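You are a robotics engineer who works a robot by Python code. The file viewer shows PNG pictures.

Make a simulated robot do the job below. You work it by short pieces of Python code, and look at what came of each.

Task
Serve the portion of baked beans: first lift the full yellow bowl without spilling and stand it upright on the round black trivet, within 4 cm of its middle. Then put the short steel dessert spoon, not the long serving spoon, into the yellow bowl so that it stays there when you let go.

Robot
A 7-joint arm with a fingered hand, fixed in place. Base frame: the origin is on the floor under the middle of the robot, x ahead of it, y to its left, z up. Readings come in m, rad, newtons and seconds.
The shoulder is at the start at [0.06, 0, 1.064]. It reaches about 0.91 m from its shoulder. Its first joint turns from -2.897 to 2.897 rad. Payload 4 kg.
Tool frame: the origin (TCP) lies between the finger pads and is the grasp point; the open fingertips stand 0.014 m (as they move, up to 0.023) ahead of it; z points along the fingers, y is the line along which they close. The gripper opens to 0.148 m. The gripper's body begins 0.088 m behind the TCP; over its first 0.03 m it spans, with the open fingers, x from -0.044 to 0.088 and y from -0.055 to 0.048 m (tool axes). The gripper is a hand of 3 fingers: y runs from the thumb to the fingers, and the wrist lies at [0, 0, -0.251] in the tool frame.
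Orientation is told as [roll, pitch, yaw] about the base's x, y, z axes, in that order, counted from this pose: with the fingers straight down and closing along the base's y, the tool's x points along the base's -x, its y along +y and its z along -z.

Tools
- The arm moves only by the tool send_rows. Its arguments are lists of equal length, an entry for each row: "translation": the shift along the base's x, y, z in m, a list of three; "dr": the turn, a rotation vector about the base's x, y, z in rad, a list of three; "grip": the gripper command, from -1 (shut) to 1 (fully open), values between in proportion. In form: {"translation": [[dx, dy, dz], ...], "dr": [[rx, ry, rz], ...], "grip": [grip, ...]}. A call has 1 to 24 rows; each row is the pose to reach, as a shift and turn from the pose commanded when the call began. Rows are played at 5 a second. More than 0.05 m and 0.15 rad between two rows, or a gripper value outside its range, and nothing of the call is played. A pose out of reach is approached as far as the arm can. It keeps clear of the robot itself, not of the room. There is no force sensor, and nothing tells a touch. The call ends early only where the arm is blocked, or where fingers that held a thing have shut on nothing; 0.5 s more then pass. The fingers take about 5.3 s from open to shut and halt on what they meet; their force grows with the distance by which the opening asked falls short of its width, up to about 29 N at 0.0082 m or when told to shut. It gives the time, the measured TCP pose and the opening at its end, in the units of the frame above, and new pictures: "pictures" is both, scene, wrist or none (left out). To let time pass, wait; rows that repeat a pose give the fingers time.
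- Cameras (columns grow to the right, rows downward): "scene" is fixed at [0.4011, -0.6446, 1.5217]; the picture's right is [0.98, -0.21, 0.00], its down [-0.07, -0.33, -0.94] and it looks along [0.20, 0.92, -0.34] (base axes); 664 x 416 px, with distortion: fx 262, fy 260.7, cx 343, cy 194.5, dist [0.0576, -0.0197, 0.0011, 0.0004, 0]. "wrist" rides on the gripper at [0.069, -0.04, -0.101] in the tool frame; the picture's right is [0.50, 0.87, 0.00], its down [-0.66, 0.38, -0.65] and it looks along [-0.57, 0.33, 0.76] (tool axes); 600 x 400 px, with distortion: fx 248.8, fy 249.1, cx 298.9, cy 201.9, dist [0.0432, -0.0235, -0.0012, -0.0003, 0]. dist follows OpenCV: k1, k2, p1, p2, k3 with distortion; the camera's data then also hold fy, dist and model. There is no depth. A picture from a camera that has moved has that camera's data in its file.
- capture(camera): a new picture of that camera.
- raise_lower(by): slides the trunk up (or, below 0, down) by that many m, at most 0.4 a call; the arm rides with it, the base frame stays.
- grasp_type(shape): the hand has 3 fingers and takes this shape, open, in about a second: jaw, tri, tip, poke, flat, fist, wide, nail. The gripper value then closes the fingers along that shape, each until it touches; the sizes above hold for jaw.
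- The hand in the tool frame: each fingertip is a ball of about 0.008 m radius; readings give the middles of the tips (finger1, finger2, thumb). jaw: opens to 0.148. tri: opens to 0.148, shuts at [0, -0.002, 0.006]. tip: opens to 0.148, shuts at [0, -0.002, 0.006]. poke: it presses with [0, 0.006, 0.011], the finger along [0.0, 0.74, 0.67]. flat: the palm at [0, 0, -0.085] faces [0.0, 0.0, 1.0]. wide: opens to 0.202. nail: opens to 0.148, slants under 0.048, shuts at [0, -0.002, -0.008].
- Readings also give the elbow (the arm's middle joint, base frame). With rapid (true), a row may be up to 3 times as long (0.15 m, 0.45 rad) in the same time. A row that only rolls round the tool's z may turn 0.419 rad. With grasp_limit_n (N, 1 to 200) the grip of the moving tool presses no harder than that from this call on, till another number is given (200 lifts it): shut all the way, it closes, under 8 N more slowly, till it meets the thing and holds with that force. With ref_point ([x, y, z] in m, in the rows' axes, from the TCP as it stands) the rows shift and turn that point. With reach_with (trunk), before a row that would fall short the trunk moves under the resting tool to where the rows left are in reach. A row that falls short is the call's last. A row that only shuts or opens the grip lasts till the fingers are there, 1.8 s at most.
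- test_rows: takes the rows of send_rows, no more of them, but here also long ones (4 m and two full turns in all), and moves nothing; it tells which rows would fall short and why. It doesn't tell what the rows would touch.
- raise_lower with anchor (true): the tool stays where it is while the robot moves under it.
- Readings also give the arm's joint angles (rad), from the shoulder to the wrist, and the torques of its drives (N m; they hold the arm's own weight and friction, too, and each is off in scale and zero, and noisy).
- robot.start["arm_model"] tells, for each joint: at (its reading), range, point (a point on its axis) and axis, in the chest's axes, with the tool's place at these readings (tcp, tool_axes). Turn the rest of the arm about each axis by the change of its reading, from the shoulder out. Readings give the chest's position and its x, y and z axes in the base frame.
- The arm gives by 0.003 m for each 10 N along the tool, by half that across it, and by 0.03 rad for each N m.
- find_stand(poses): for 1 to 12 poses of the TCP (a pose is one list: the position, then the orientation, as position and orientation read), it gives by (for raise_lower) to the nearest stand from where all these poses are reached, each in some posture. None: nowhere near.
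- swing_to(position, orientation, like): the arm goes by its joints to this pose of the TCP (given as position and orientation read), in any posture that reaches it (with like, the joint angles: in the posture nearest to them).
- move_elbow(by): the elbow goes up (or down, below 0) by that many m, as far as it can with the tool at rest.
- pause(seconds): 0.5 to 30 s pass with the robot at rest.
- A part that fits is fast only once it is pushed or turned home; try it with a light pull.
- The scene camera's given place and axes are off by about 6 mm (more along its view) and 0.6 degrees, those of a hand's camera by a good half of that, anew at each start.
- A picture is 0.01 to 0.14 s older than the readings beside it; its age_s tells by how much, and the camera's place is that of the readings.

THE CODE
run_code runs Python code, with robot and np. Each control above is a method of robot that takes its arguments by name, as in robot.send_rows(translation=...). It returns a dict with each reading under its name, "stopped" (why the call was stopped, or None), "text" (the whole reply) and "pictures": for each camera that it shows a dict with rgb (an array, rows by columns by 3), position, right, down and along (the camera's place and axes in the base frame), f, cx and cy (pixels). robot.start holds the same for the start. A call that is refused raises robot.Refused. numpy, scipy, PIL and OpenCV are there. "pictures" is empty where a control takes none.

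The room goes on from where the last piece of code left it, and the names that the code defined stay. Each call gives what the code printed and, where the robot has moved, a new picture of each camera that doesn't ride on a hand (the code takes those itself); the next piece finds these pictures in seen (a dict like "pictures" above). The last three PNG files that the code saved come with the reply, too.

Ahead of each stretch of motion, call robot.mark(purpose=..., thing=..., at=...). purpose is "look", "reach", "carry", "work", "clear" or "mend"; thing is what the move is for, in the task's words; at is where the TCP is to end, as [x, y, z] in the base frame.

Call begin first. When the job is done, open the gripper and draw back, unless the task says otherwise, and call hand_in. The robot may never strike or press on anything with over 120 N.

Request:
begin()

```text
The code runs in /workdir/runs/start0.
time_s: 0.0
position: [0.2207, 0.368, 1.1331]
orientation: [-0.001, -0.001, -0.001]
opening: 0.1476
shape: jaw
fingertips: [[0.0716, 0.0405, 0.006], [-0.0704, 0.0408, 0.0052], [-0.0001, -0.0816, 0.0063]]
joint angles: [-1.126, 0.12, 0.037, 1.59, -0.005, 1.431, -0.407]
joint torques: [-0.19, -6.19, 0.94, -5.03, 0.09, -0.07, 0.13]
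elbow: [0.0892, 0.0713, 1.397]
trunk travel left (down, up): [-0.499, 0.091]
chest position: [-0.0003, 0.0003, 1.063]
chest axes: [[1.0, 0.0, 0.0], [0.0, 1.0, -0.0002], [0.0, 0.0002, 1.0]]
at 0 s; pictures: scene
```

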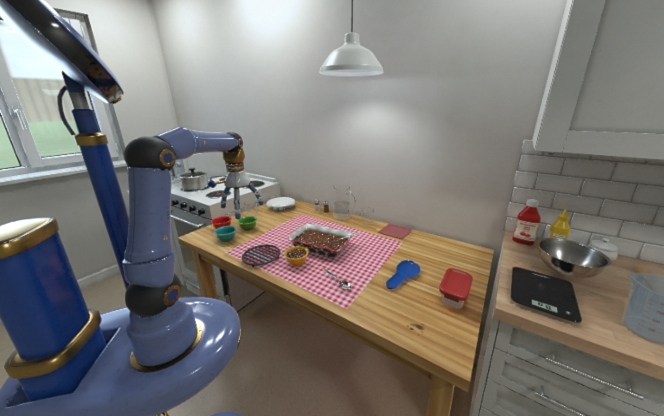

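```python
from PIL import Image
import cv2
print(robot.start.keys())
print(robot.start['arm_model'])
s=robot.capture(camera='scene'); w=robot.capture(camera='wrist')
print(s['text']); print(w['text'])
S=s['pictures']['scene']; W=w['pictures']['wrist']
print({k:v for k,v in S.items() if k!='rgb'}); print({k:v for k,v in W.items() if k!='rgb'})
Image.fromarray(S['rgb']).crop((190,170,430,320)).resize((1440,900),Image.LANCZOS).save('s.png')
Image.fromarray(W['rgb']).resize((1200,800),Image.LANCZOS).save('w.png')
```

```text
dict_keys(['stopped', 'text', 'time_s', 'position', 'orientation', 'opening', 'shape', 'fingertips', 'joint angles', 'joint torques', 'elbow', 'trunk travel left (down, up)', 'chest position', 'chest axes', 'pictures', 'arm_model'])
{'at': [-1.12609, 0.12008, 0.03718, 1.59052, -0.00454, 1.43117, -0.40701], 'range': [[-2.86234, 2.86234], [-1.46608, 2.05949], [-2.56563, 2.56563], [0.03491, 2.56563], [-2.86234, 2.86234], [-2.00713, 2.00713], [-3.00197, 3.00197]], 'point': [[0.06, -0.0001, -0.1617], [0.06, -0.0002, 0.0002], [0.0652, 0.0107, 0.1004], [0.0917, 0.0695, 0.33], [0.1345, 0.1682, 0.3518], [0.2207, 0.3681, 0.3211], [0.2207, 0.3682, 0.2511]], 'axis': [[0.0, 0.0002, -1.0], [-0.9027, 0.4302, 0.0001], [0.0516, 0.108, 0.9928], [-0.918, 0.3966, 0.0045], [0.3922, 0.9093, -0.1392], [-0.9182, 0.396, 0.0], [0.0, 0.0001, -1.0]], 'slides': [False, False, False, False, False, False, False], 'tcp': [0.2207, 0.3682, 0.0705], 'tool_axes': [[-1.0, 0.0001, 0.0], [0.0001, 1.0, 0.0001], [0.0, 0.0001, -1.0]]}
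taken
taken
{'position': array([ 0.4011, -0.6446,  1.5217]), 'right': array([ 0.9769, -0.2137,  0.    ]), 'down': array([-0.0717, -0.3276, -0.9421]), 'along': array([ 0.2014,  0.9203, -0.3354]), 'f': 262.0, 'cx': 343.0, 'cy': 194.5, 'fy': 260.7, 'dist': array([ 0.0576, -0.0197,  0.0011,  0.0004,  0.    ]), 'model': 'radial', 'age_s': 0.046}
{'position': array([0.1529, 0.3286, 1.2356]), 'right': array([-4.993e-01,  8.664e-01, -8.000e-04]), 'down': array([0.6548, 0.378 , 0.6544]), 'along': array([ 0.5674,  0.3263, -0.7561]), 'f': 248.8, 'cx': 298.9, 'cy': 201.9, 'fy': 249.1, 'dist': array([ 0.0432, -0.0235, -0.0012, -0.0003,  0.    ]), 'model': 'radial', 'age_s': 0.055}
at 0 s; pictures: s.png, w.png
```

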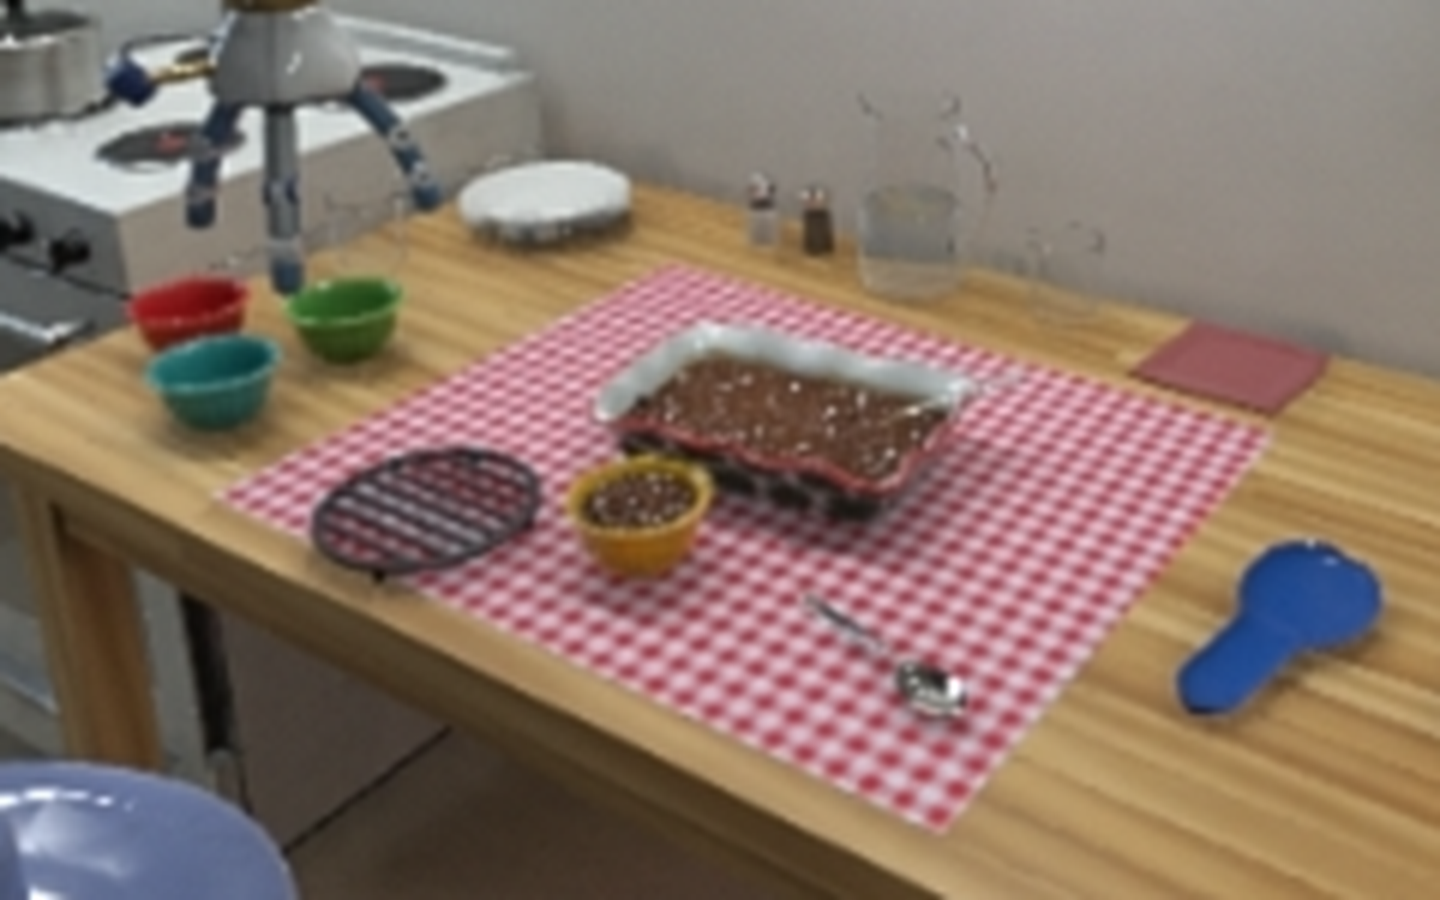

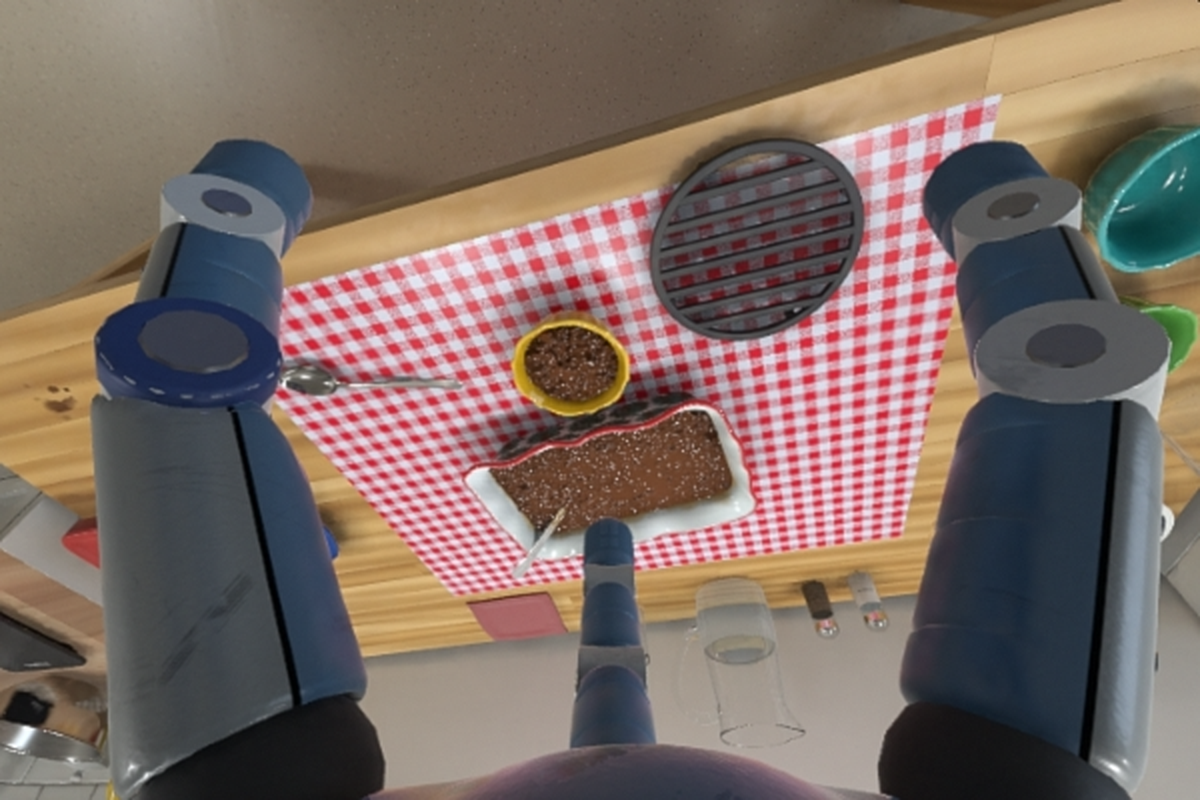

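```python
def ray(P,u,v):
    K=np.array([[P['f'],0,P['cx']],[0,P['fy'],P['cy']],[0,0,1]])
    x,y=cv2.undistortPointsIter(np.array([[[u,v]]],float),K,np.array(P['dist']),None,None,(3,100,1e-9))[0,0]
    d=x*np.array(P['right'])+y*np.array(P['down'])+np.array(P['along'])
    return np.array(P['position']),d/np.linalg.norm(d)
def proj(P,X):
    X=np.atleast_2d(X)-np.array(P['position'])
    c=np.stack([X@P['right'],X@P['down'],X@P['along']],1)
    K=np.array([[P['f'],0,P['cx']],[0,P['fy'],P['cy']],[0,0,1]])
    return cv2.projectPoints(c,np.zeros(3),np.zeros(3),K,np.array(P['dist']))[0][:,0]
def onz(P,u,v,z):
    o,d=ray(P,u,v); return o+d*(z-o[2])/d[2]
def tri(*obs):
    A=np.zeros((3,3));b=np.zeros(3);R=[]
    for P,u,v in obs:
        o,d=ray(P,u,v);M=np.eye(3)-np.outer(d,d);A+=M;b+=M@o;R.append((o,M))
    X=np.linalg.solve(A,b)
    return X.round(4),[round(float(np.linalg.norm(M@(X-o))),4) for o,M in R]
def crop(P,box,k,name,pts=None):
    im=np.array(Image.fromarray(P['rgb']).crop(box).resize(((box[2]-box[0])*k,(box[3]-box[1])*k),Image.BICUBIC))
    if pts is not None:
        for u,v in pts:
            cv2.circle(im,(int(round((u-box[0]+.5)*k-.5)),int(round((v-box[1]+.5)*k-.5))),2,(0,255,0),-1)
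    Image.fromarray(im).save(name)
sp=lambda x,y:(S,190+(x+.5)/6-.5,170+(y+.5)/6-.5)
wp=lambda x,y:(W,(x+.5)/2-.5,(y+.5)/2-.5)
print('cloth corner near-left',tri(sp(215,495),wp(1001,95)))
print('cloth corner far-left',tri(sp(675,262),wp(903,536)))
print('cloth far right',tri(sp(1274,428),wp(452,596)))
print('bowl rim c',tri(sp(641,493),wp(571,365)))
print('trivet',tri(sp(426,510),wp(757,240)))
print('spoon handle end',tri(sp(808,598),wp(463,384)))
print('spoon bowl',tri(sp(932,688),wp(307,378)))
print('serving end',tri(sp(1020,375),wp(517,575)))
crop(W,(120,140,330,230),7,'w.png')
crop(W,(310,55,450,185),7,'w2.png')
crop(S,(270,235,370,300),14,'s.png')
```

```text
cloth corner near-left (array([0.0664, 0.6308, 0.791 ]), [0.0007, 0.0007])
cloth corner far-left (array([0.4816, 1.0435, 0.7923]), [0.002, 0.002])
cloth far right (array([0.9813, 0.5168, 0.8031]), [0.0024, 0.0024])
bowl rim c (array([0.4146, 0.4487, 0.8517]), [0.0032, 0.0032])
trivet (array([0.2426, 0.5422, 0.8039]), [0.0029, 0.0029])
spoon handle end (array([0.5355, 0.3717, 0.7928]), [0.0, 0.0])
spoon bowl (array([0.5979, 0.2247, 0.8113]), [0.0023, 0.0023])
serving end (array([0.7507, 0.5442, 0.8704]), [0.0, 0.0])
at 0 s; pictures: w.png, w2.png, s.png
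```

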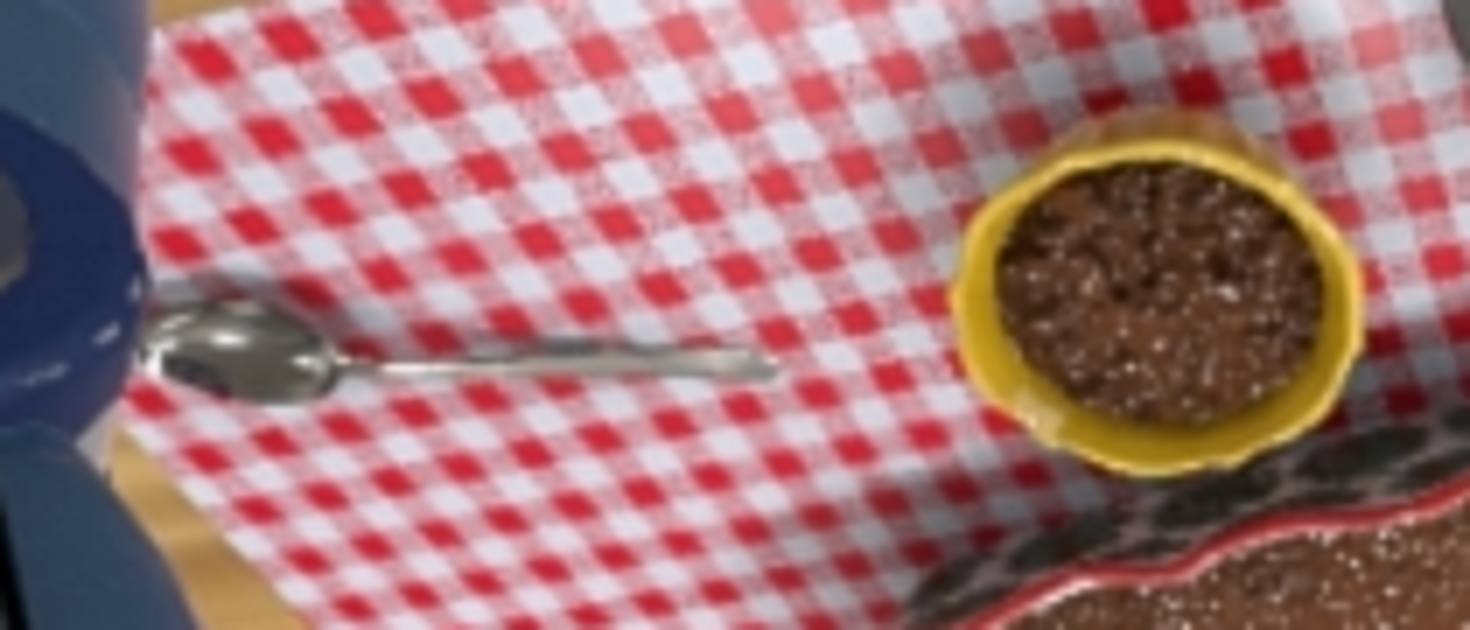

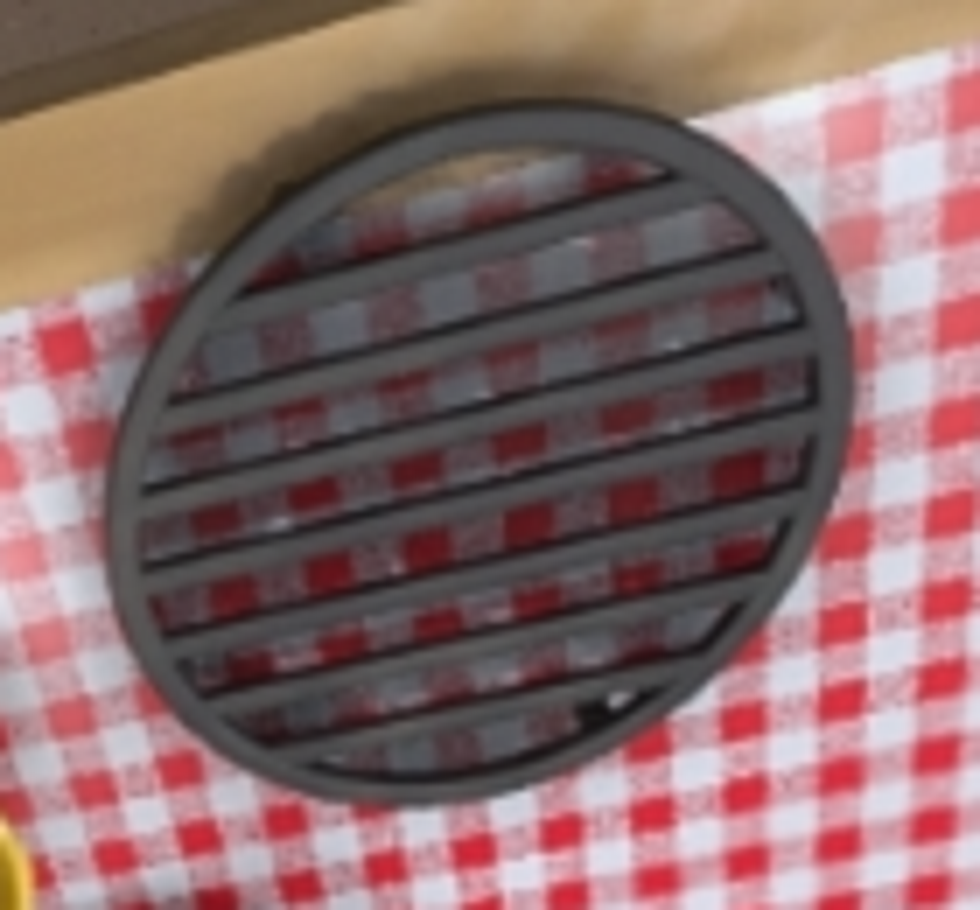

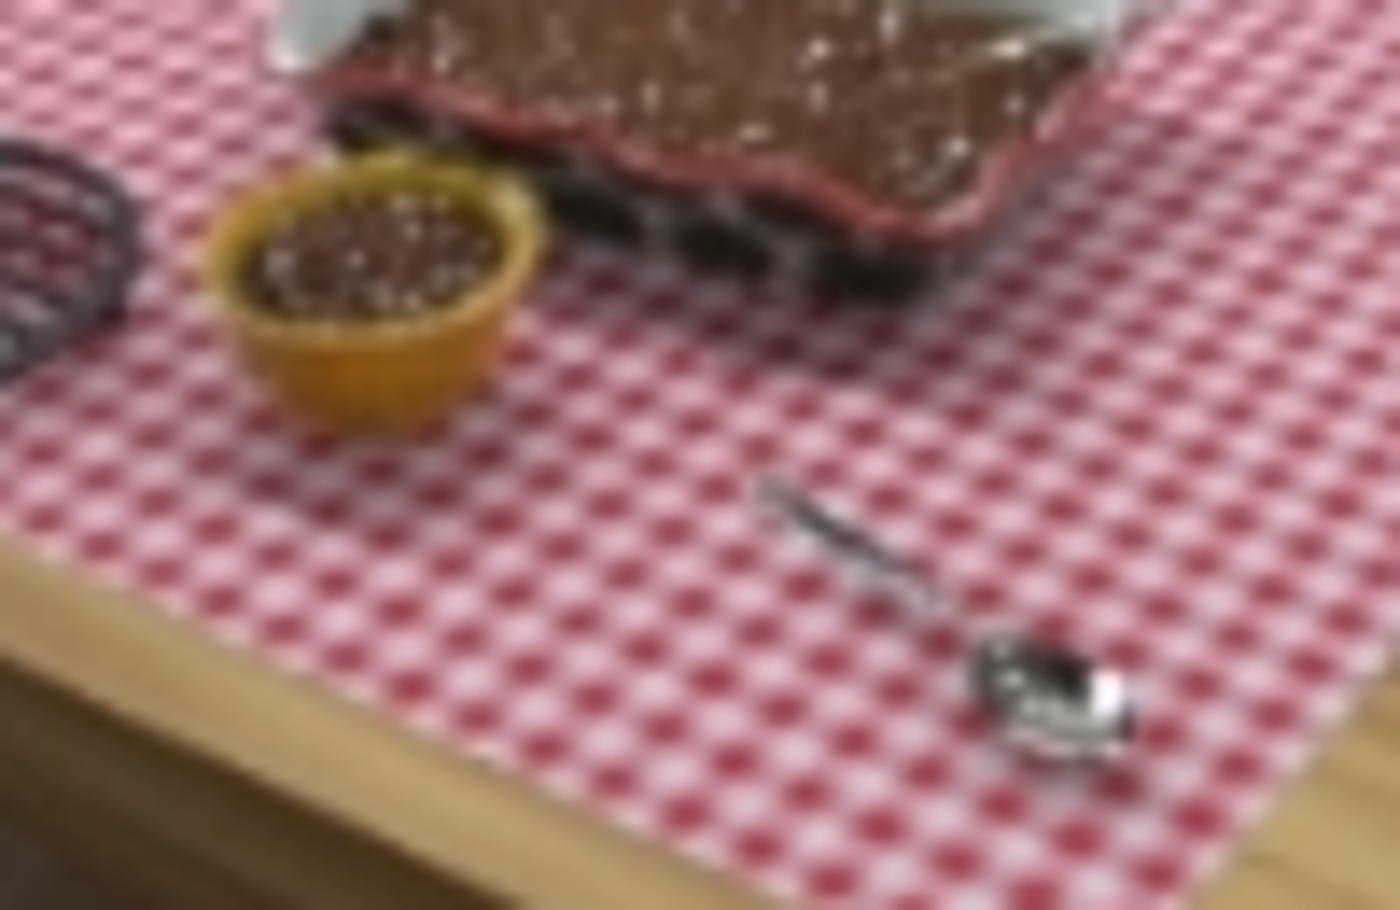

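```python
crop(W,(220,190,390,305),8,'w.png')
crop(S,(280,210,380,270),14,'s.png')
crop(S,(195,190,305,250),13,'s2.png')
for z in (0.79,0.80,0.81):
    a=onz(W,120+140/7,140+352/7,z); b=onz(W,120+778/7,140+370/7,z); c=onz(W,120+340/7,140+365/7,z)
    print(z,a,b,np.linalg.norm(a-b),np.linalg.norm(a-c))
print(tri(sp(905,412),wp(563,510)))
```

```text
0.79 [0.63631711 0.19440862 0.79      ] [0.54120831 0.37291096 0.79      ] 0.20225916594465126 0.061688728718267465
0.8 [0.62546844 0.19742009 0.8       ] [0.53249403 0.37191655 0.8       ] 0.19772013618826323 0.06030433175421304
0.81 [0.61461976 0.20043157 0.81      ] [0.52377975 0.37092214 0.81      ] 0.1931811064318752 0.05891993479015852
(array([0.648 , 0.5597, 0.8309]), [0.0062, 0.0062])
at 0 s; pictures: w.png, s.png, s2.png
```

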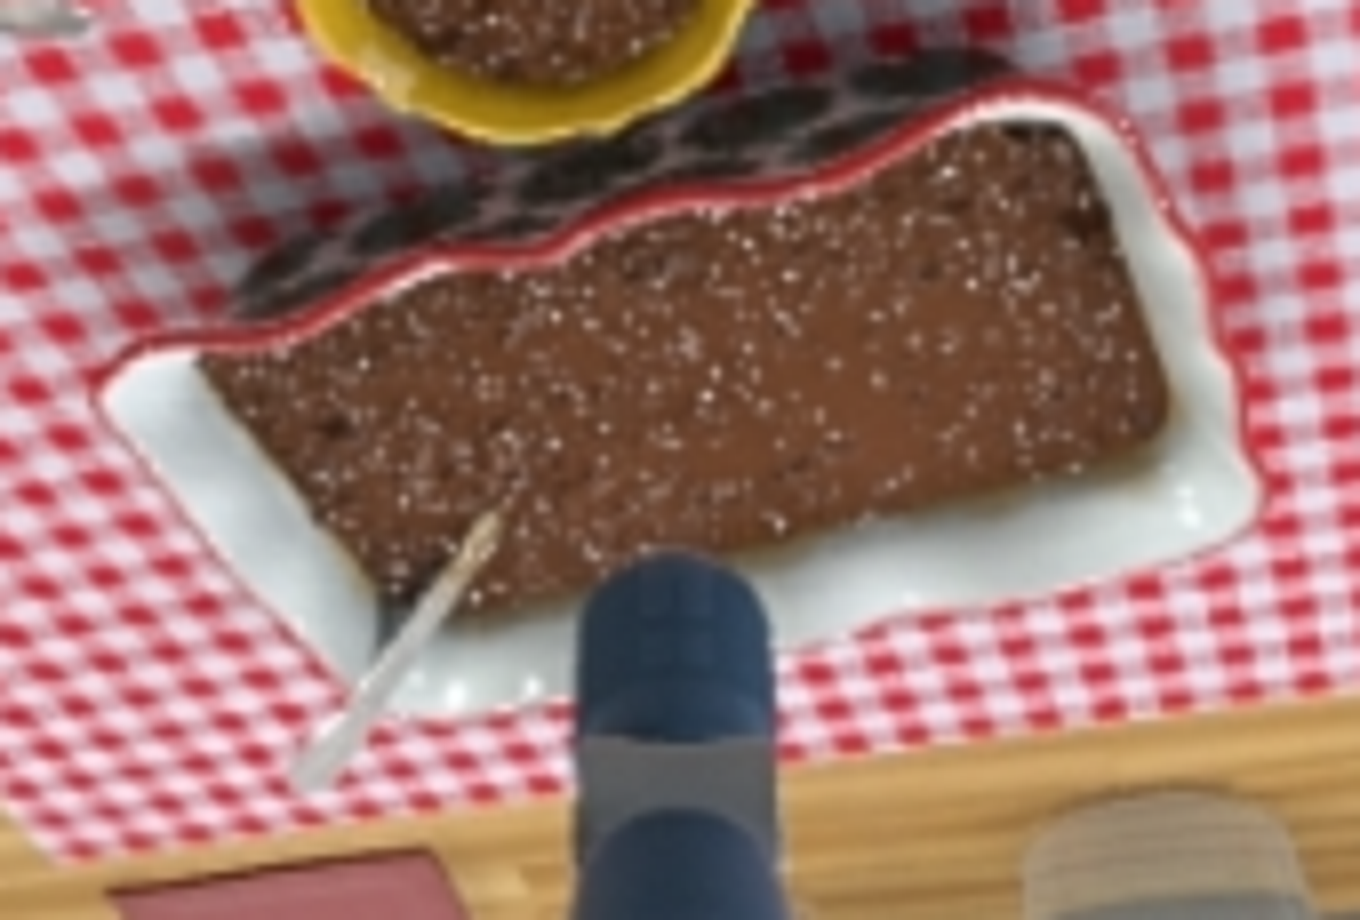

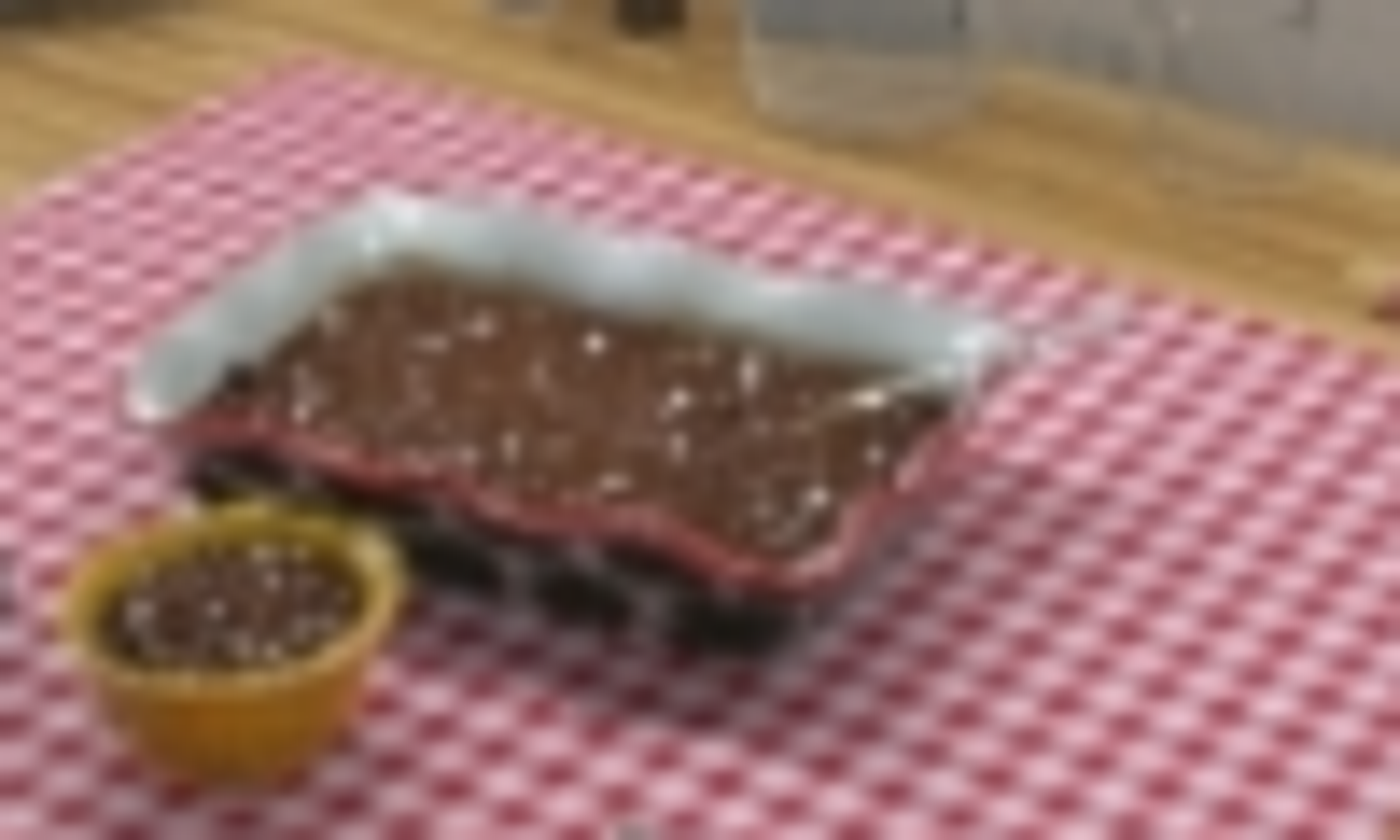

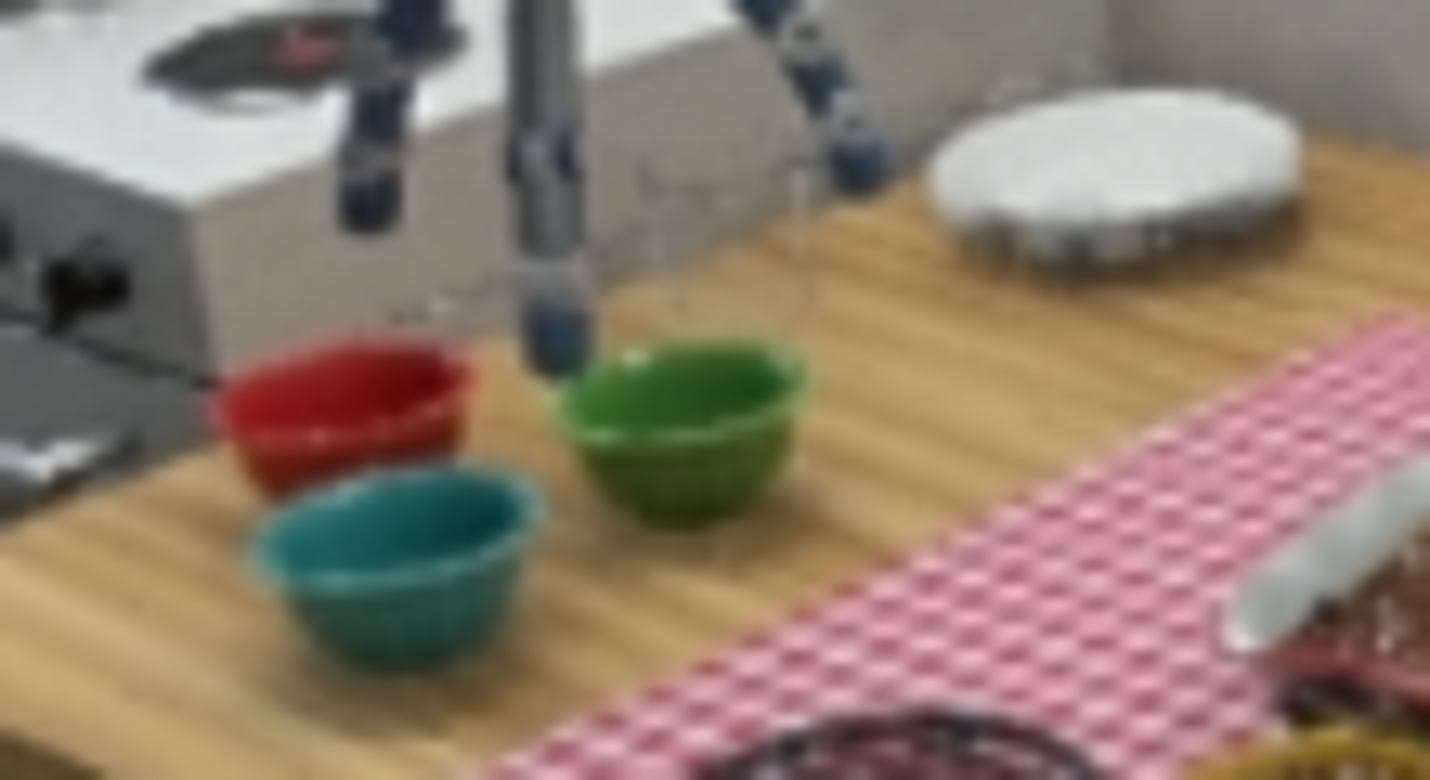

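```python
from scipy.optimize import least_squares
def cp(P,box,k): return lambda x,y:(P,box[0]+(x+.5)/k-.5,box[1]+(y+.5)/k-.5)
def fitcircle(obs,x0):
    def res(p):
        return [np.linalg.norm(onz(P,u,v,p[2])[:2]-p[:2])-p[3] for P,u,v in obs]
    r=least_squares(res,x0); return r.x.round(4),np.round(r.fun,4)
a=cp(W,(120,140),7); b=cp(S,(270,235),14)
rimW=[a(*p) for p in [(951,300),(975,218),(1060,160),(1160,140),(1260,168),(1335,225),(1364,295),(1345,370),(1270,445),(1160,477),(1060,450),(975,380)]]
rimS=[b(*p) for p in [(205,258),(250,190),(330,160),(410,148),(500,168),(546,220),(510,285),(430,328),(340,343),(250,320)]]
print(fitcircle(rimW+rimS,[.41,.45,.85,.055]))
a=cp(W,(310,55),7)
trW=[a(*p) for p in [(108,520),(150,385),(260,225),(400,135),(560,108),(700,135),(810,235),(851,380),(825,520),(735,655),(600,760),(430,804),(270,770),(150,660)]]
trS=[sp(*p) for p in [(311,527),(335,485),(400,456),(470,447),(525,463),(542,492),(515,533),(450,562),(380,571),(330,558)]]
print(fitcircle(trW+trS,[.24,.54,.81,.09]))
a=cp(W,(220,190),8); b=cp(S,(280,210),14)
print('dish corners',tri(a(95,390),b(800,590)),tri(a(1070,90),b(135,415)),tri(a(1260,510),b(390,195)),tri(a(370,715),b(1010,340)))
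for p in [(95,390),(280,330),(430,250),(550,245),(660,190),(810,180),(1000,85),(1070,90)]:
    print(onz(*a(*p),0.855).round(3))
```

```text
(array([0.4164, 0.449 , 0.8543, 0.0569]), array([-0.001 ,  0.0001, -0.001 ,  0.0001, -0.0006,  0.0003,  0.0001,
       -0.0021, -0.0021,  0.0007, -0.0012, -0.001 , -0.0016,  0.0011,
        0.0004,  0.0029,  0.0013,  0.0001, -0.001 ,  0.0014,  0.0033,
       -0.0001]))
(array([0.2484, 0.5444, 0.809 , 0.0909]), array([ 0.0018, -0.0011, -0.    , -0.    , -0.0015, -0.0012, -0.0016,
       -0.0013, -0.0001,  0.0002,  0.0021,  0.0011, -0.0009, -0.0006,
       -0.0004,  0.0021, -0.0001,  0.0008, -0.0015, -0.0015, -0.0002,
       -0.0001,  0.0024,  0.0017]))
dish corners (array([0.6037, 0.4107, 0.857 ]), [0.0044, 0.0044]) (array([0.3866, 0.5922, 0.8461]), [0.0001, 0.0001]) (array([0.4936, 0.7496, 0.8489]), [0.0011, 0.0011]) (array([0.7089, 0.5467, 0.8651]), [0.0014, 0.0014])
[0.613 0.414 0.855]
[0.563 0.449 0.855]
[0.513 0.472 0.855]
[0.495 0.499 0.855]
[0.463 0.514 0.855]
[0.44  0.547 0.855]
[0.389 0.57  0.855]
[0.381 0.586 0.855]
at 0 s; pictures: none, as the robot has not moved
```

```python
from scipy.spatial.transform import Rotation as Ro
R0=np.diag([-1.,1,-1])
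cmd={'p':np.array([0.2207,0.368,1.1333]),'R':Ro.identity(),'g':1.0}
def rows_to(p,R=None,g=None,n=None,step=0.035,astep=0.1,ease=True):
    p=np.array(p,float); R=cmd['R'] if R is None else R; g=cmd['g'] if g is None else g
    d=p-cmd['p']; rv=(R*cmd['R'].inv()).as_rotvec()
    if n is None: n=int(max(2,np.ceil(max(np.linalg.norm(d)/step,np.linalg.norm(rv)/astep)*(1.4 if ease else 1))))
    t=np.arange(1,n+1)/n; s=(3*t**2-2*t**3) if ease else t
    return dict(translation=[(d*k).tolist() for k in s],dr=[(rv*k).tolist() for k in s],grip=[float(g)]*n)
def play(rows,**kw):
    r=robot.send_rows(**rows,**kw)
    cmd['p']=cmd['p']+np.array(rows['translation'][-1]); cmd['R']=Ro.from_rotvec(rows['dr'][-1])*cmd['R']; cmd['g']=rows['grip'][-1]
    print(r['text']); print('cmd',cmd['p'].round(4),cmd['R'].as_euler('xyz').round(3))
    return r
Rb=Ro.from_euler('z',-43,degrees=True)
print(robot.find_stand(poses=[[0.416,0.449,0.85,0,0,-0.75],[0.248,0.544,0.87,0,0,-0.75],[0.57,0.31,0.795,0,0,-1.1],[0.416,0.449,0.95,0,0,-0.75]])['text'])
rows=rows_to([0.416,0.449,0.93],Rb)
t=robot.test_rows(**rows);print(t['text'])
print(robot.test_rows(**rows_to([0.416,0.449,0.845],Rb))['text'])
```

```text
by: 0.0
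every row is in reach
fingertips at the last pose, as now bent (base frame): [[0.392, 0.528, 0.925], [0.496, 0.431, 0.925], [0.36, 0.389, 0.925]]
every row is in reach
fingertips at the last pose, as now bent (base frame): [[0.392, 0.528, 0.84], [0.496, 0.431, 0.84], [0.36, 0.389, 0.84]]
at 0 s; pictures: scene
```

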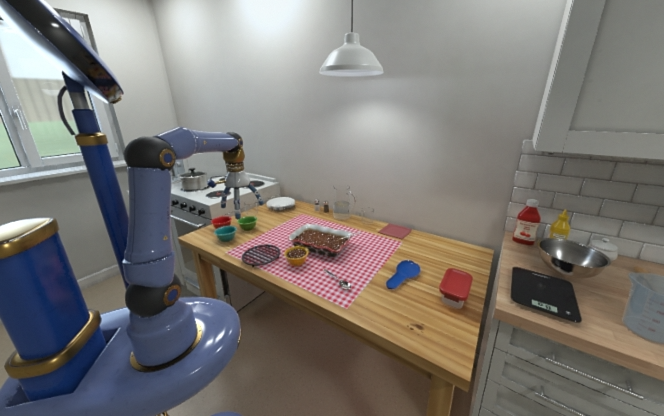

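```python
robot.mark(purpose='reach',thing='yellow bowl',at=[0.416,0.449,0.85])
r=play(rows_to([0.416,0.449,0.925],Rb))
w=robot.capture(camera='wrist');W1=w['pictures']['wrist']
Image.fromarray(W1['rgb']).resize((1500,1000),Image.LANCZOS).save('w.png')
```

```text
time_s: 2.9
position: [0.417, 0.4493, 0.9248]
orientation: [-0.005, 0.003, -0.749]
opening: 0.1476
shape: jaw
fingertips: [[0.0716, 0.0405, 0.006], [-0.0704, 0.0408, 0.0052], [-0.0001, -0.0816, 0.0063]]
joint angles: [-0.96, 0.794, -0.108, 1.196, 0.086, 1.159, 0.026]
joint torques: [0.25, -12.62, 0.24, -4.92, 0.12, -0.11, 0.08]
elbow: [0.2158, 0.2182, 1.2754]
joints allow a turn about the tool's z of: [3.316, -3.491]
trunk travel left (down, up): [-0.499, 0.091]
chest position: [-0.0003, 0.0003, 1.063]
chest axes: [[1.0, 0.0, 0.0], [0.0, 1.0, -0.0002], [0.0, 0.0002, 1.0]]
cmd [0.416 0.449 0.925] [ 0.    0.   -0.75]
at 3 s; pictures: scene, w.png
```

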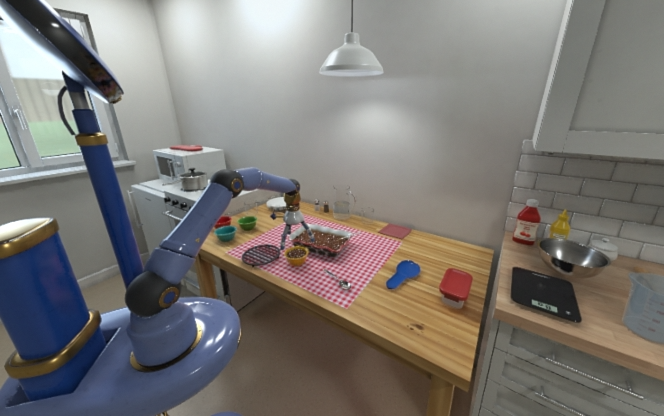

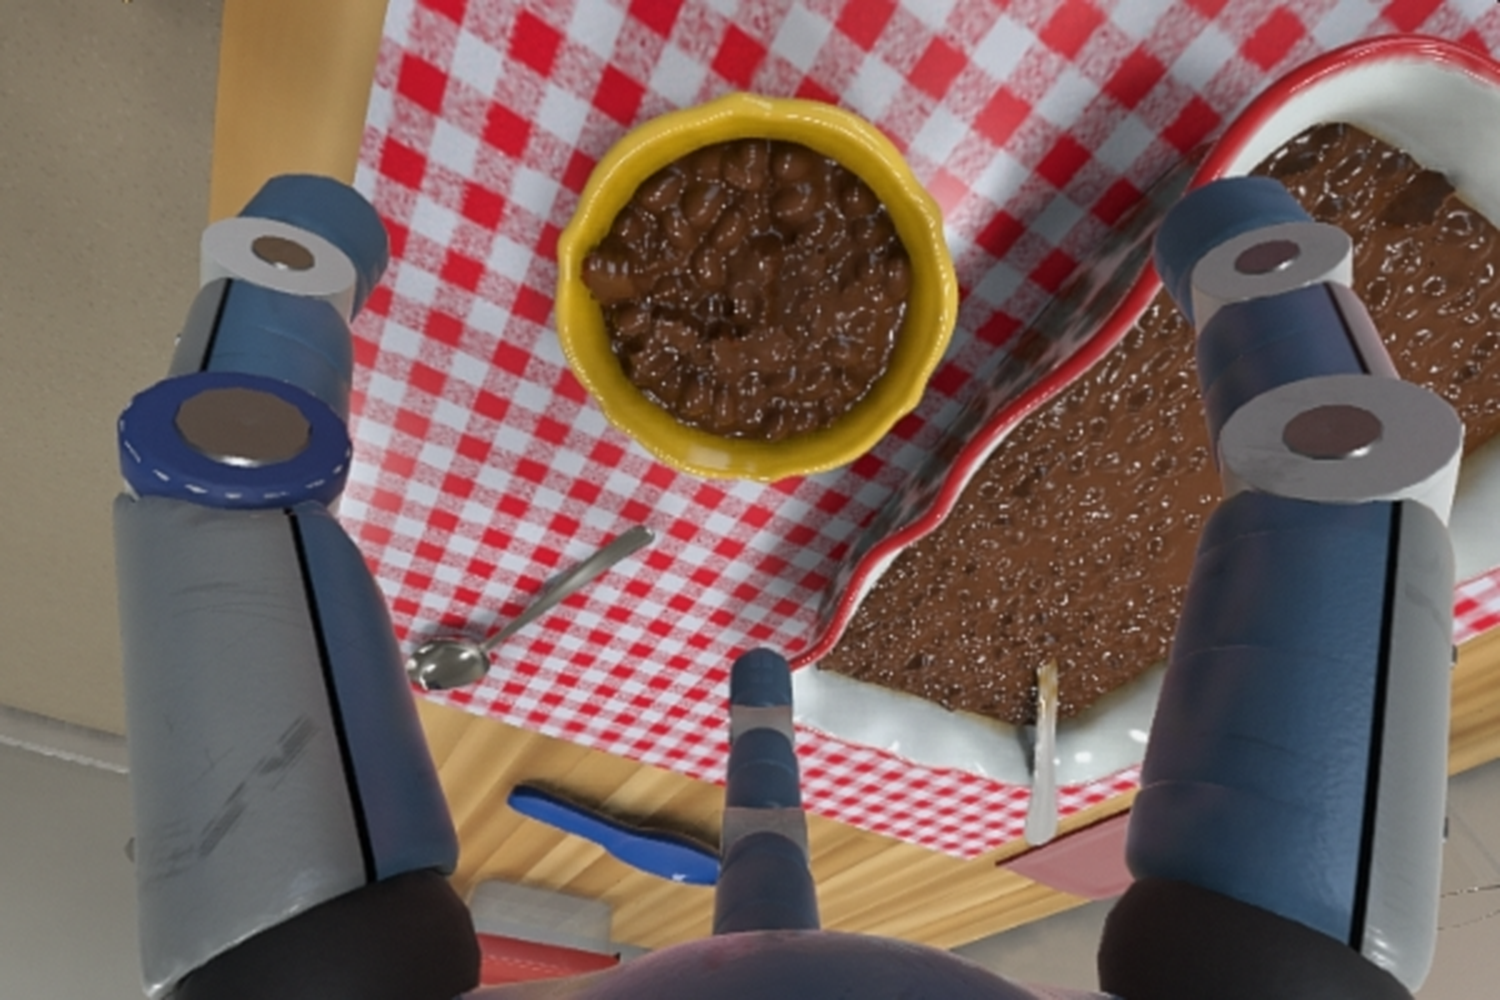

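```python
a1=cp(W1,(0,0),2.5)
rim1=[a1(*p) for p in [(557,260),(590,175),(660,115),(745,94),(835,107),(905,165),(945,230),(958,300),(922,400),(860,455),(770,481),(690,473),(610,420),(565,345)]]
print(fitcircle(rimW+rim1,[.41,.45,.85,.055]))
print(fitcircle(rimS+rim1,[.41,.45,.85,.055]))
print(fitcircle(rimS+rimW+rim1,[.41,.45,.85,.055])[0])
a=cp(W,(120,140),7);b=cp(S,(270,235),14)
print('handle end',tri(a1(650,531),a(772,366)),tri(a1(650,531),a(772,366),b(760,485)))
print('neck',tri(a1(487,646),a(340,365)),tri(a1(487,646),a(340,365),b(975,650)))
print('cloth corner',tri(a1(968,860),wp(452,596)),tri(a1(968,860),wp(452,596),sp(1274,428)))
a2=cp(W,(220,190),8)
print('serving',tri(a1(1040,843),a2(305,785)),tri(a1(1048,662),a2(500,515)))
for p in [(1190,185),(1150,290),(1080,365),(985,435),(935,520),(860,570),(825,645)]:
    print(onz(*a1(*p),0.85).round(3))
def toolpts(r,pts):
    return np.array(r['position'])+(Ro.from_euler('xyz',r['orientation']).as_matrix()@R0@np.array(pts).T).T
print(proj(W1,toolpts(r,r['fingertips']))*2.5)
crop(seen['scene'],(250,190,370,300),9,'s.png',proj(seen['scene'],toolpts(r,r['fingertips'])))
```

```text
(array([0.4206, 0.451 , 0.8492, 0.0581]), array([-0.0014,  0.    , -0.0008,  0.0004, -0.0004,  0.0003, -0.0002,
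       -0.0028, -0.0032, -0.0005, -0.0023, -0.0018,  0.0004,  0.0006,
        0.0005,  0.0001,  0.0007, -0.0005,  0.0004,  0.0019,  0.0026,
        0.0024,  0.0013,  0.0018,  0.0003,  0.0002]))
(array([0.4186, 0.4514, 0.8532, 0.0577]), array([-0.0002,  0.0015, -0.0003,  0.0012, -0.0014, -0.0027, -0.003 ,
        0.0007,  0.0036,  0.0011, -0.0006, -0.0005, -0.0006, -0.0011,
       -0.0005, -0.0016, -0.0007,  0.0009,  0.0018,  0.0017,  0.0006,
        0.0011, -0.0004, -0.0007]))
[0.4179 0.4506 0.8533 0.0573]
handle end (array([0.541 , 0.3693, 0.7915]), [0.0019, 0.0019]) (array([0.5354, 0.3699, 0.7962]), [0.0035, 0.0013, 0.0025])
neck (array([0.5988, 0.2513, 0.8023]), [0.0015, 0.0015]) (array([0.586 , 0.2561, 0.8111]), [0.0054, 0.0033, 0.0048])
cloth corner (array([0.9909, 0.5216, 0.7984]), [0.0043, 0.0043]) (array([0.9838, 0.5207, 0.802 ]), [0.004, 0.0049, 0.0011])
serving (array([0.7386, 0.5408, 0.8812]), [0.003, 0.003]) (array([0.6217, 0.5504, 0.8439]), [0.0024, 0.0024])
[0.408 0.568 0.85 ]
[0.435 0.564 0.85 ]
[0.455 0.547 0.85 ]
[0.476 0.519 0.85 ]
[0.512 0.502 0.85 ]
[0.533 0.471 0.85 ]
[0.58  0.449 0.85 ]
[[1164.25934048  252.47061087]
 [ 744.47995246  676.20847675]
 [ 323.15044714  257.5643999 ]]
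at 3 s; pictures: s.png
```

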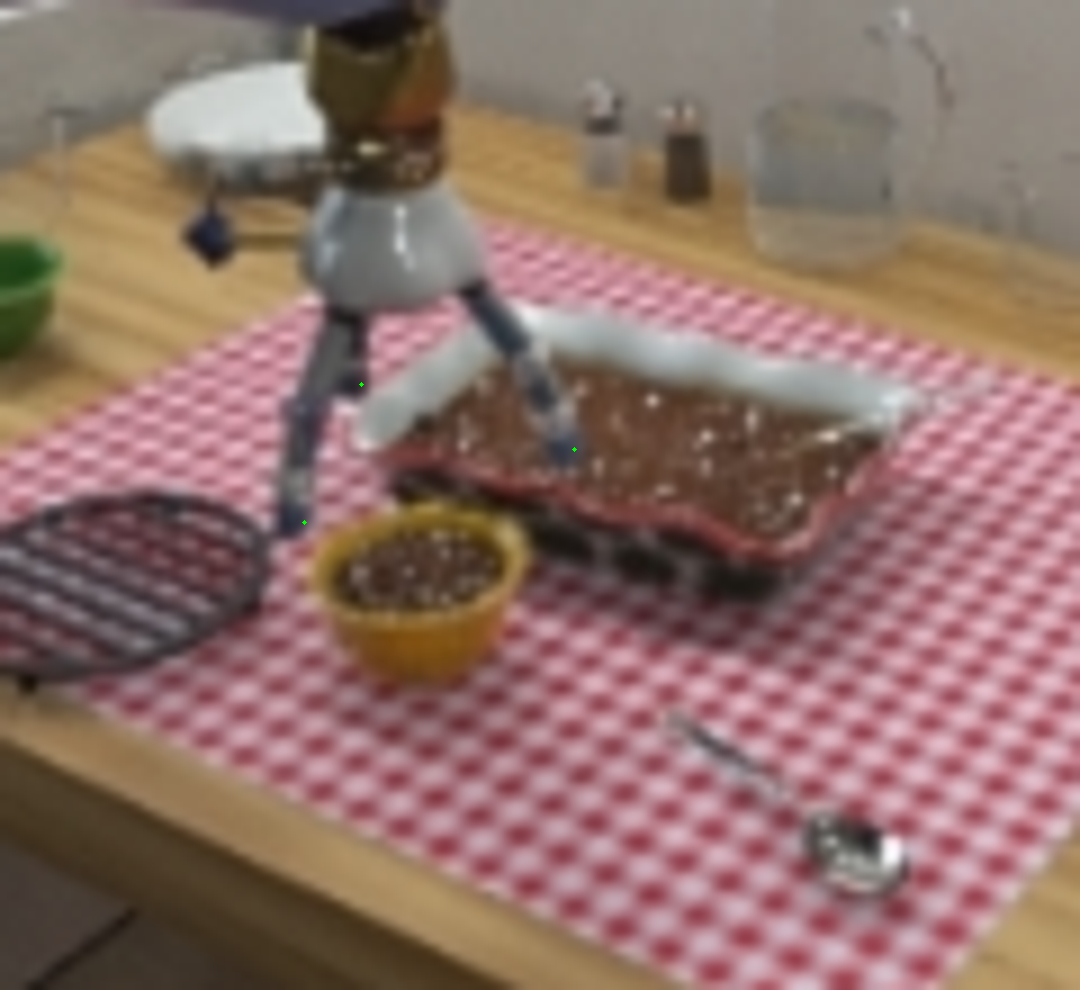

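```python
r1=r; S1=seen['scene']
def rect(P,z,x0,x1,y0,y1,res=0.001):
    xs=np.arange(x0,x1,res); ys=np.arange(y1,y0,-res)
    X,Y=np.meshgrid(xs,ys); pts=np.stack([X.ravel(),Y.ravel(),np.full(X.size,z)],1)
    uv=fproj(P,pts).astype(np.float32)
    return cv2.remap(P['rgb'],uv[:,0].reshape(X.shape),uv[:,1].reshape(X.shape),cv2.INTER_CUBIC)
def fproj(P,X):
    X=np.atleast_2d(X)-np.array(P['position'])
    zc=X@P['along']; x=X@P['right']/zc; y=X@P['down']/zc
    k1,k2,p1,p2,_=P['dist']; r2=x*x+y*y; f=1+k1*r2+k2*r2*r2
    u=P['f']*(x*f+2*p1*x*y+p2*(r2+2*x*x))+P['cx']; v=P['fy']*(y*f+p1*(r2+2*y*y)+2*p2*x*y)+P['cy']
    bad=(zc<=0)|(r2>2.6); u[bad]=-100; v[bad]=-100
    return np.stack([u,v],1)
for n,P in (('a',W),('b',W1),('c',S)):
    Image.fromarray(rect(P,0.792,0.0,1.05,0.05,1.1)).save(n+'.png')
```

```text
at 3 s; pictures: a.png, b.png, c.png
```

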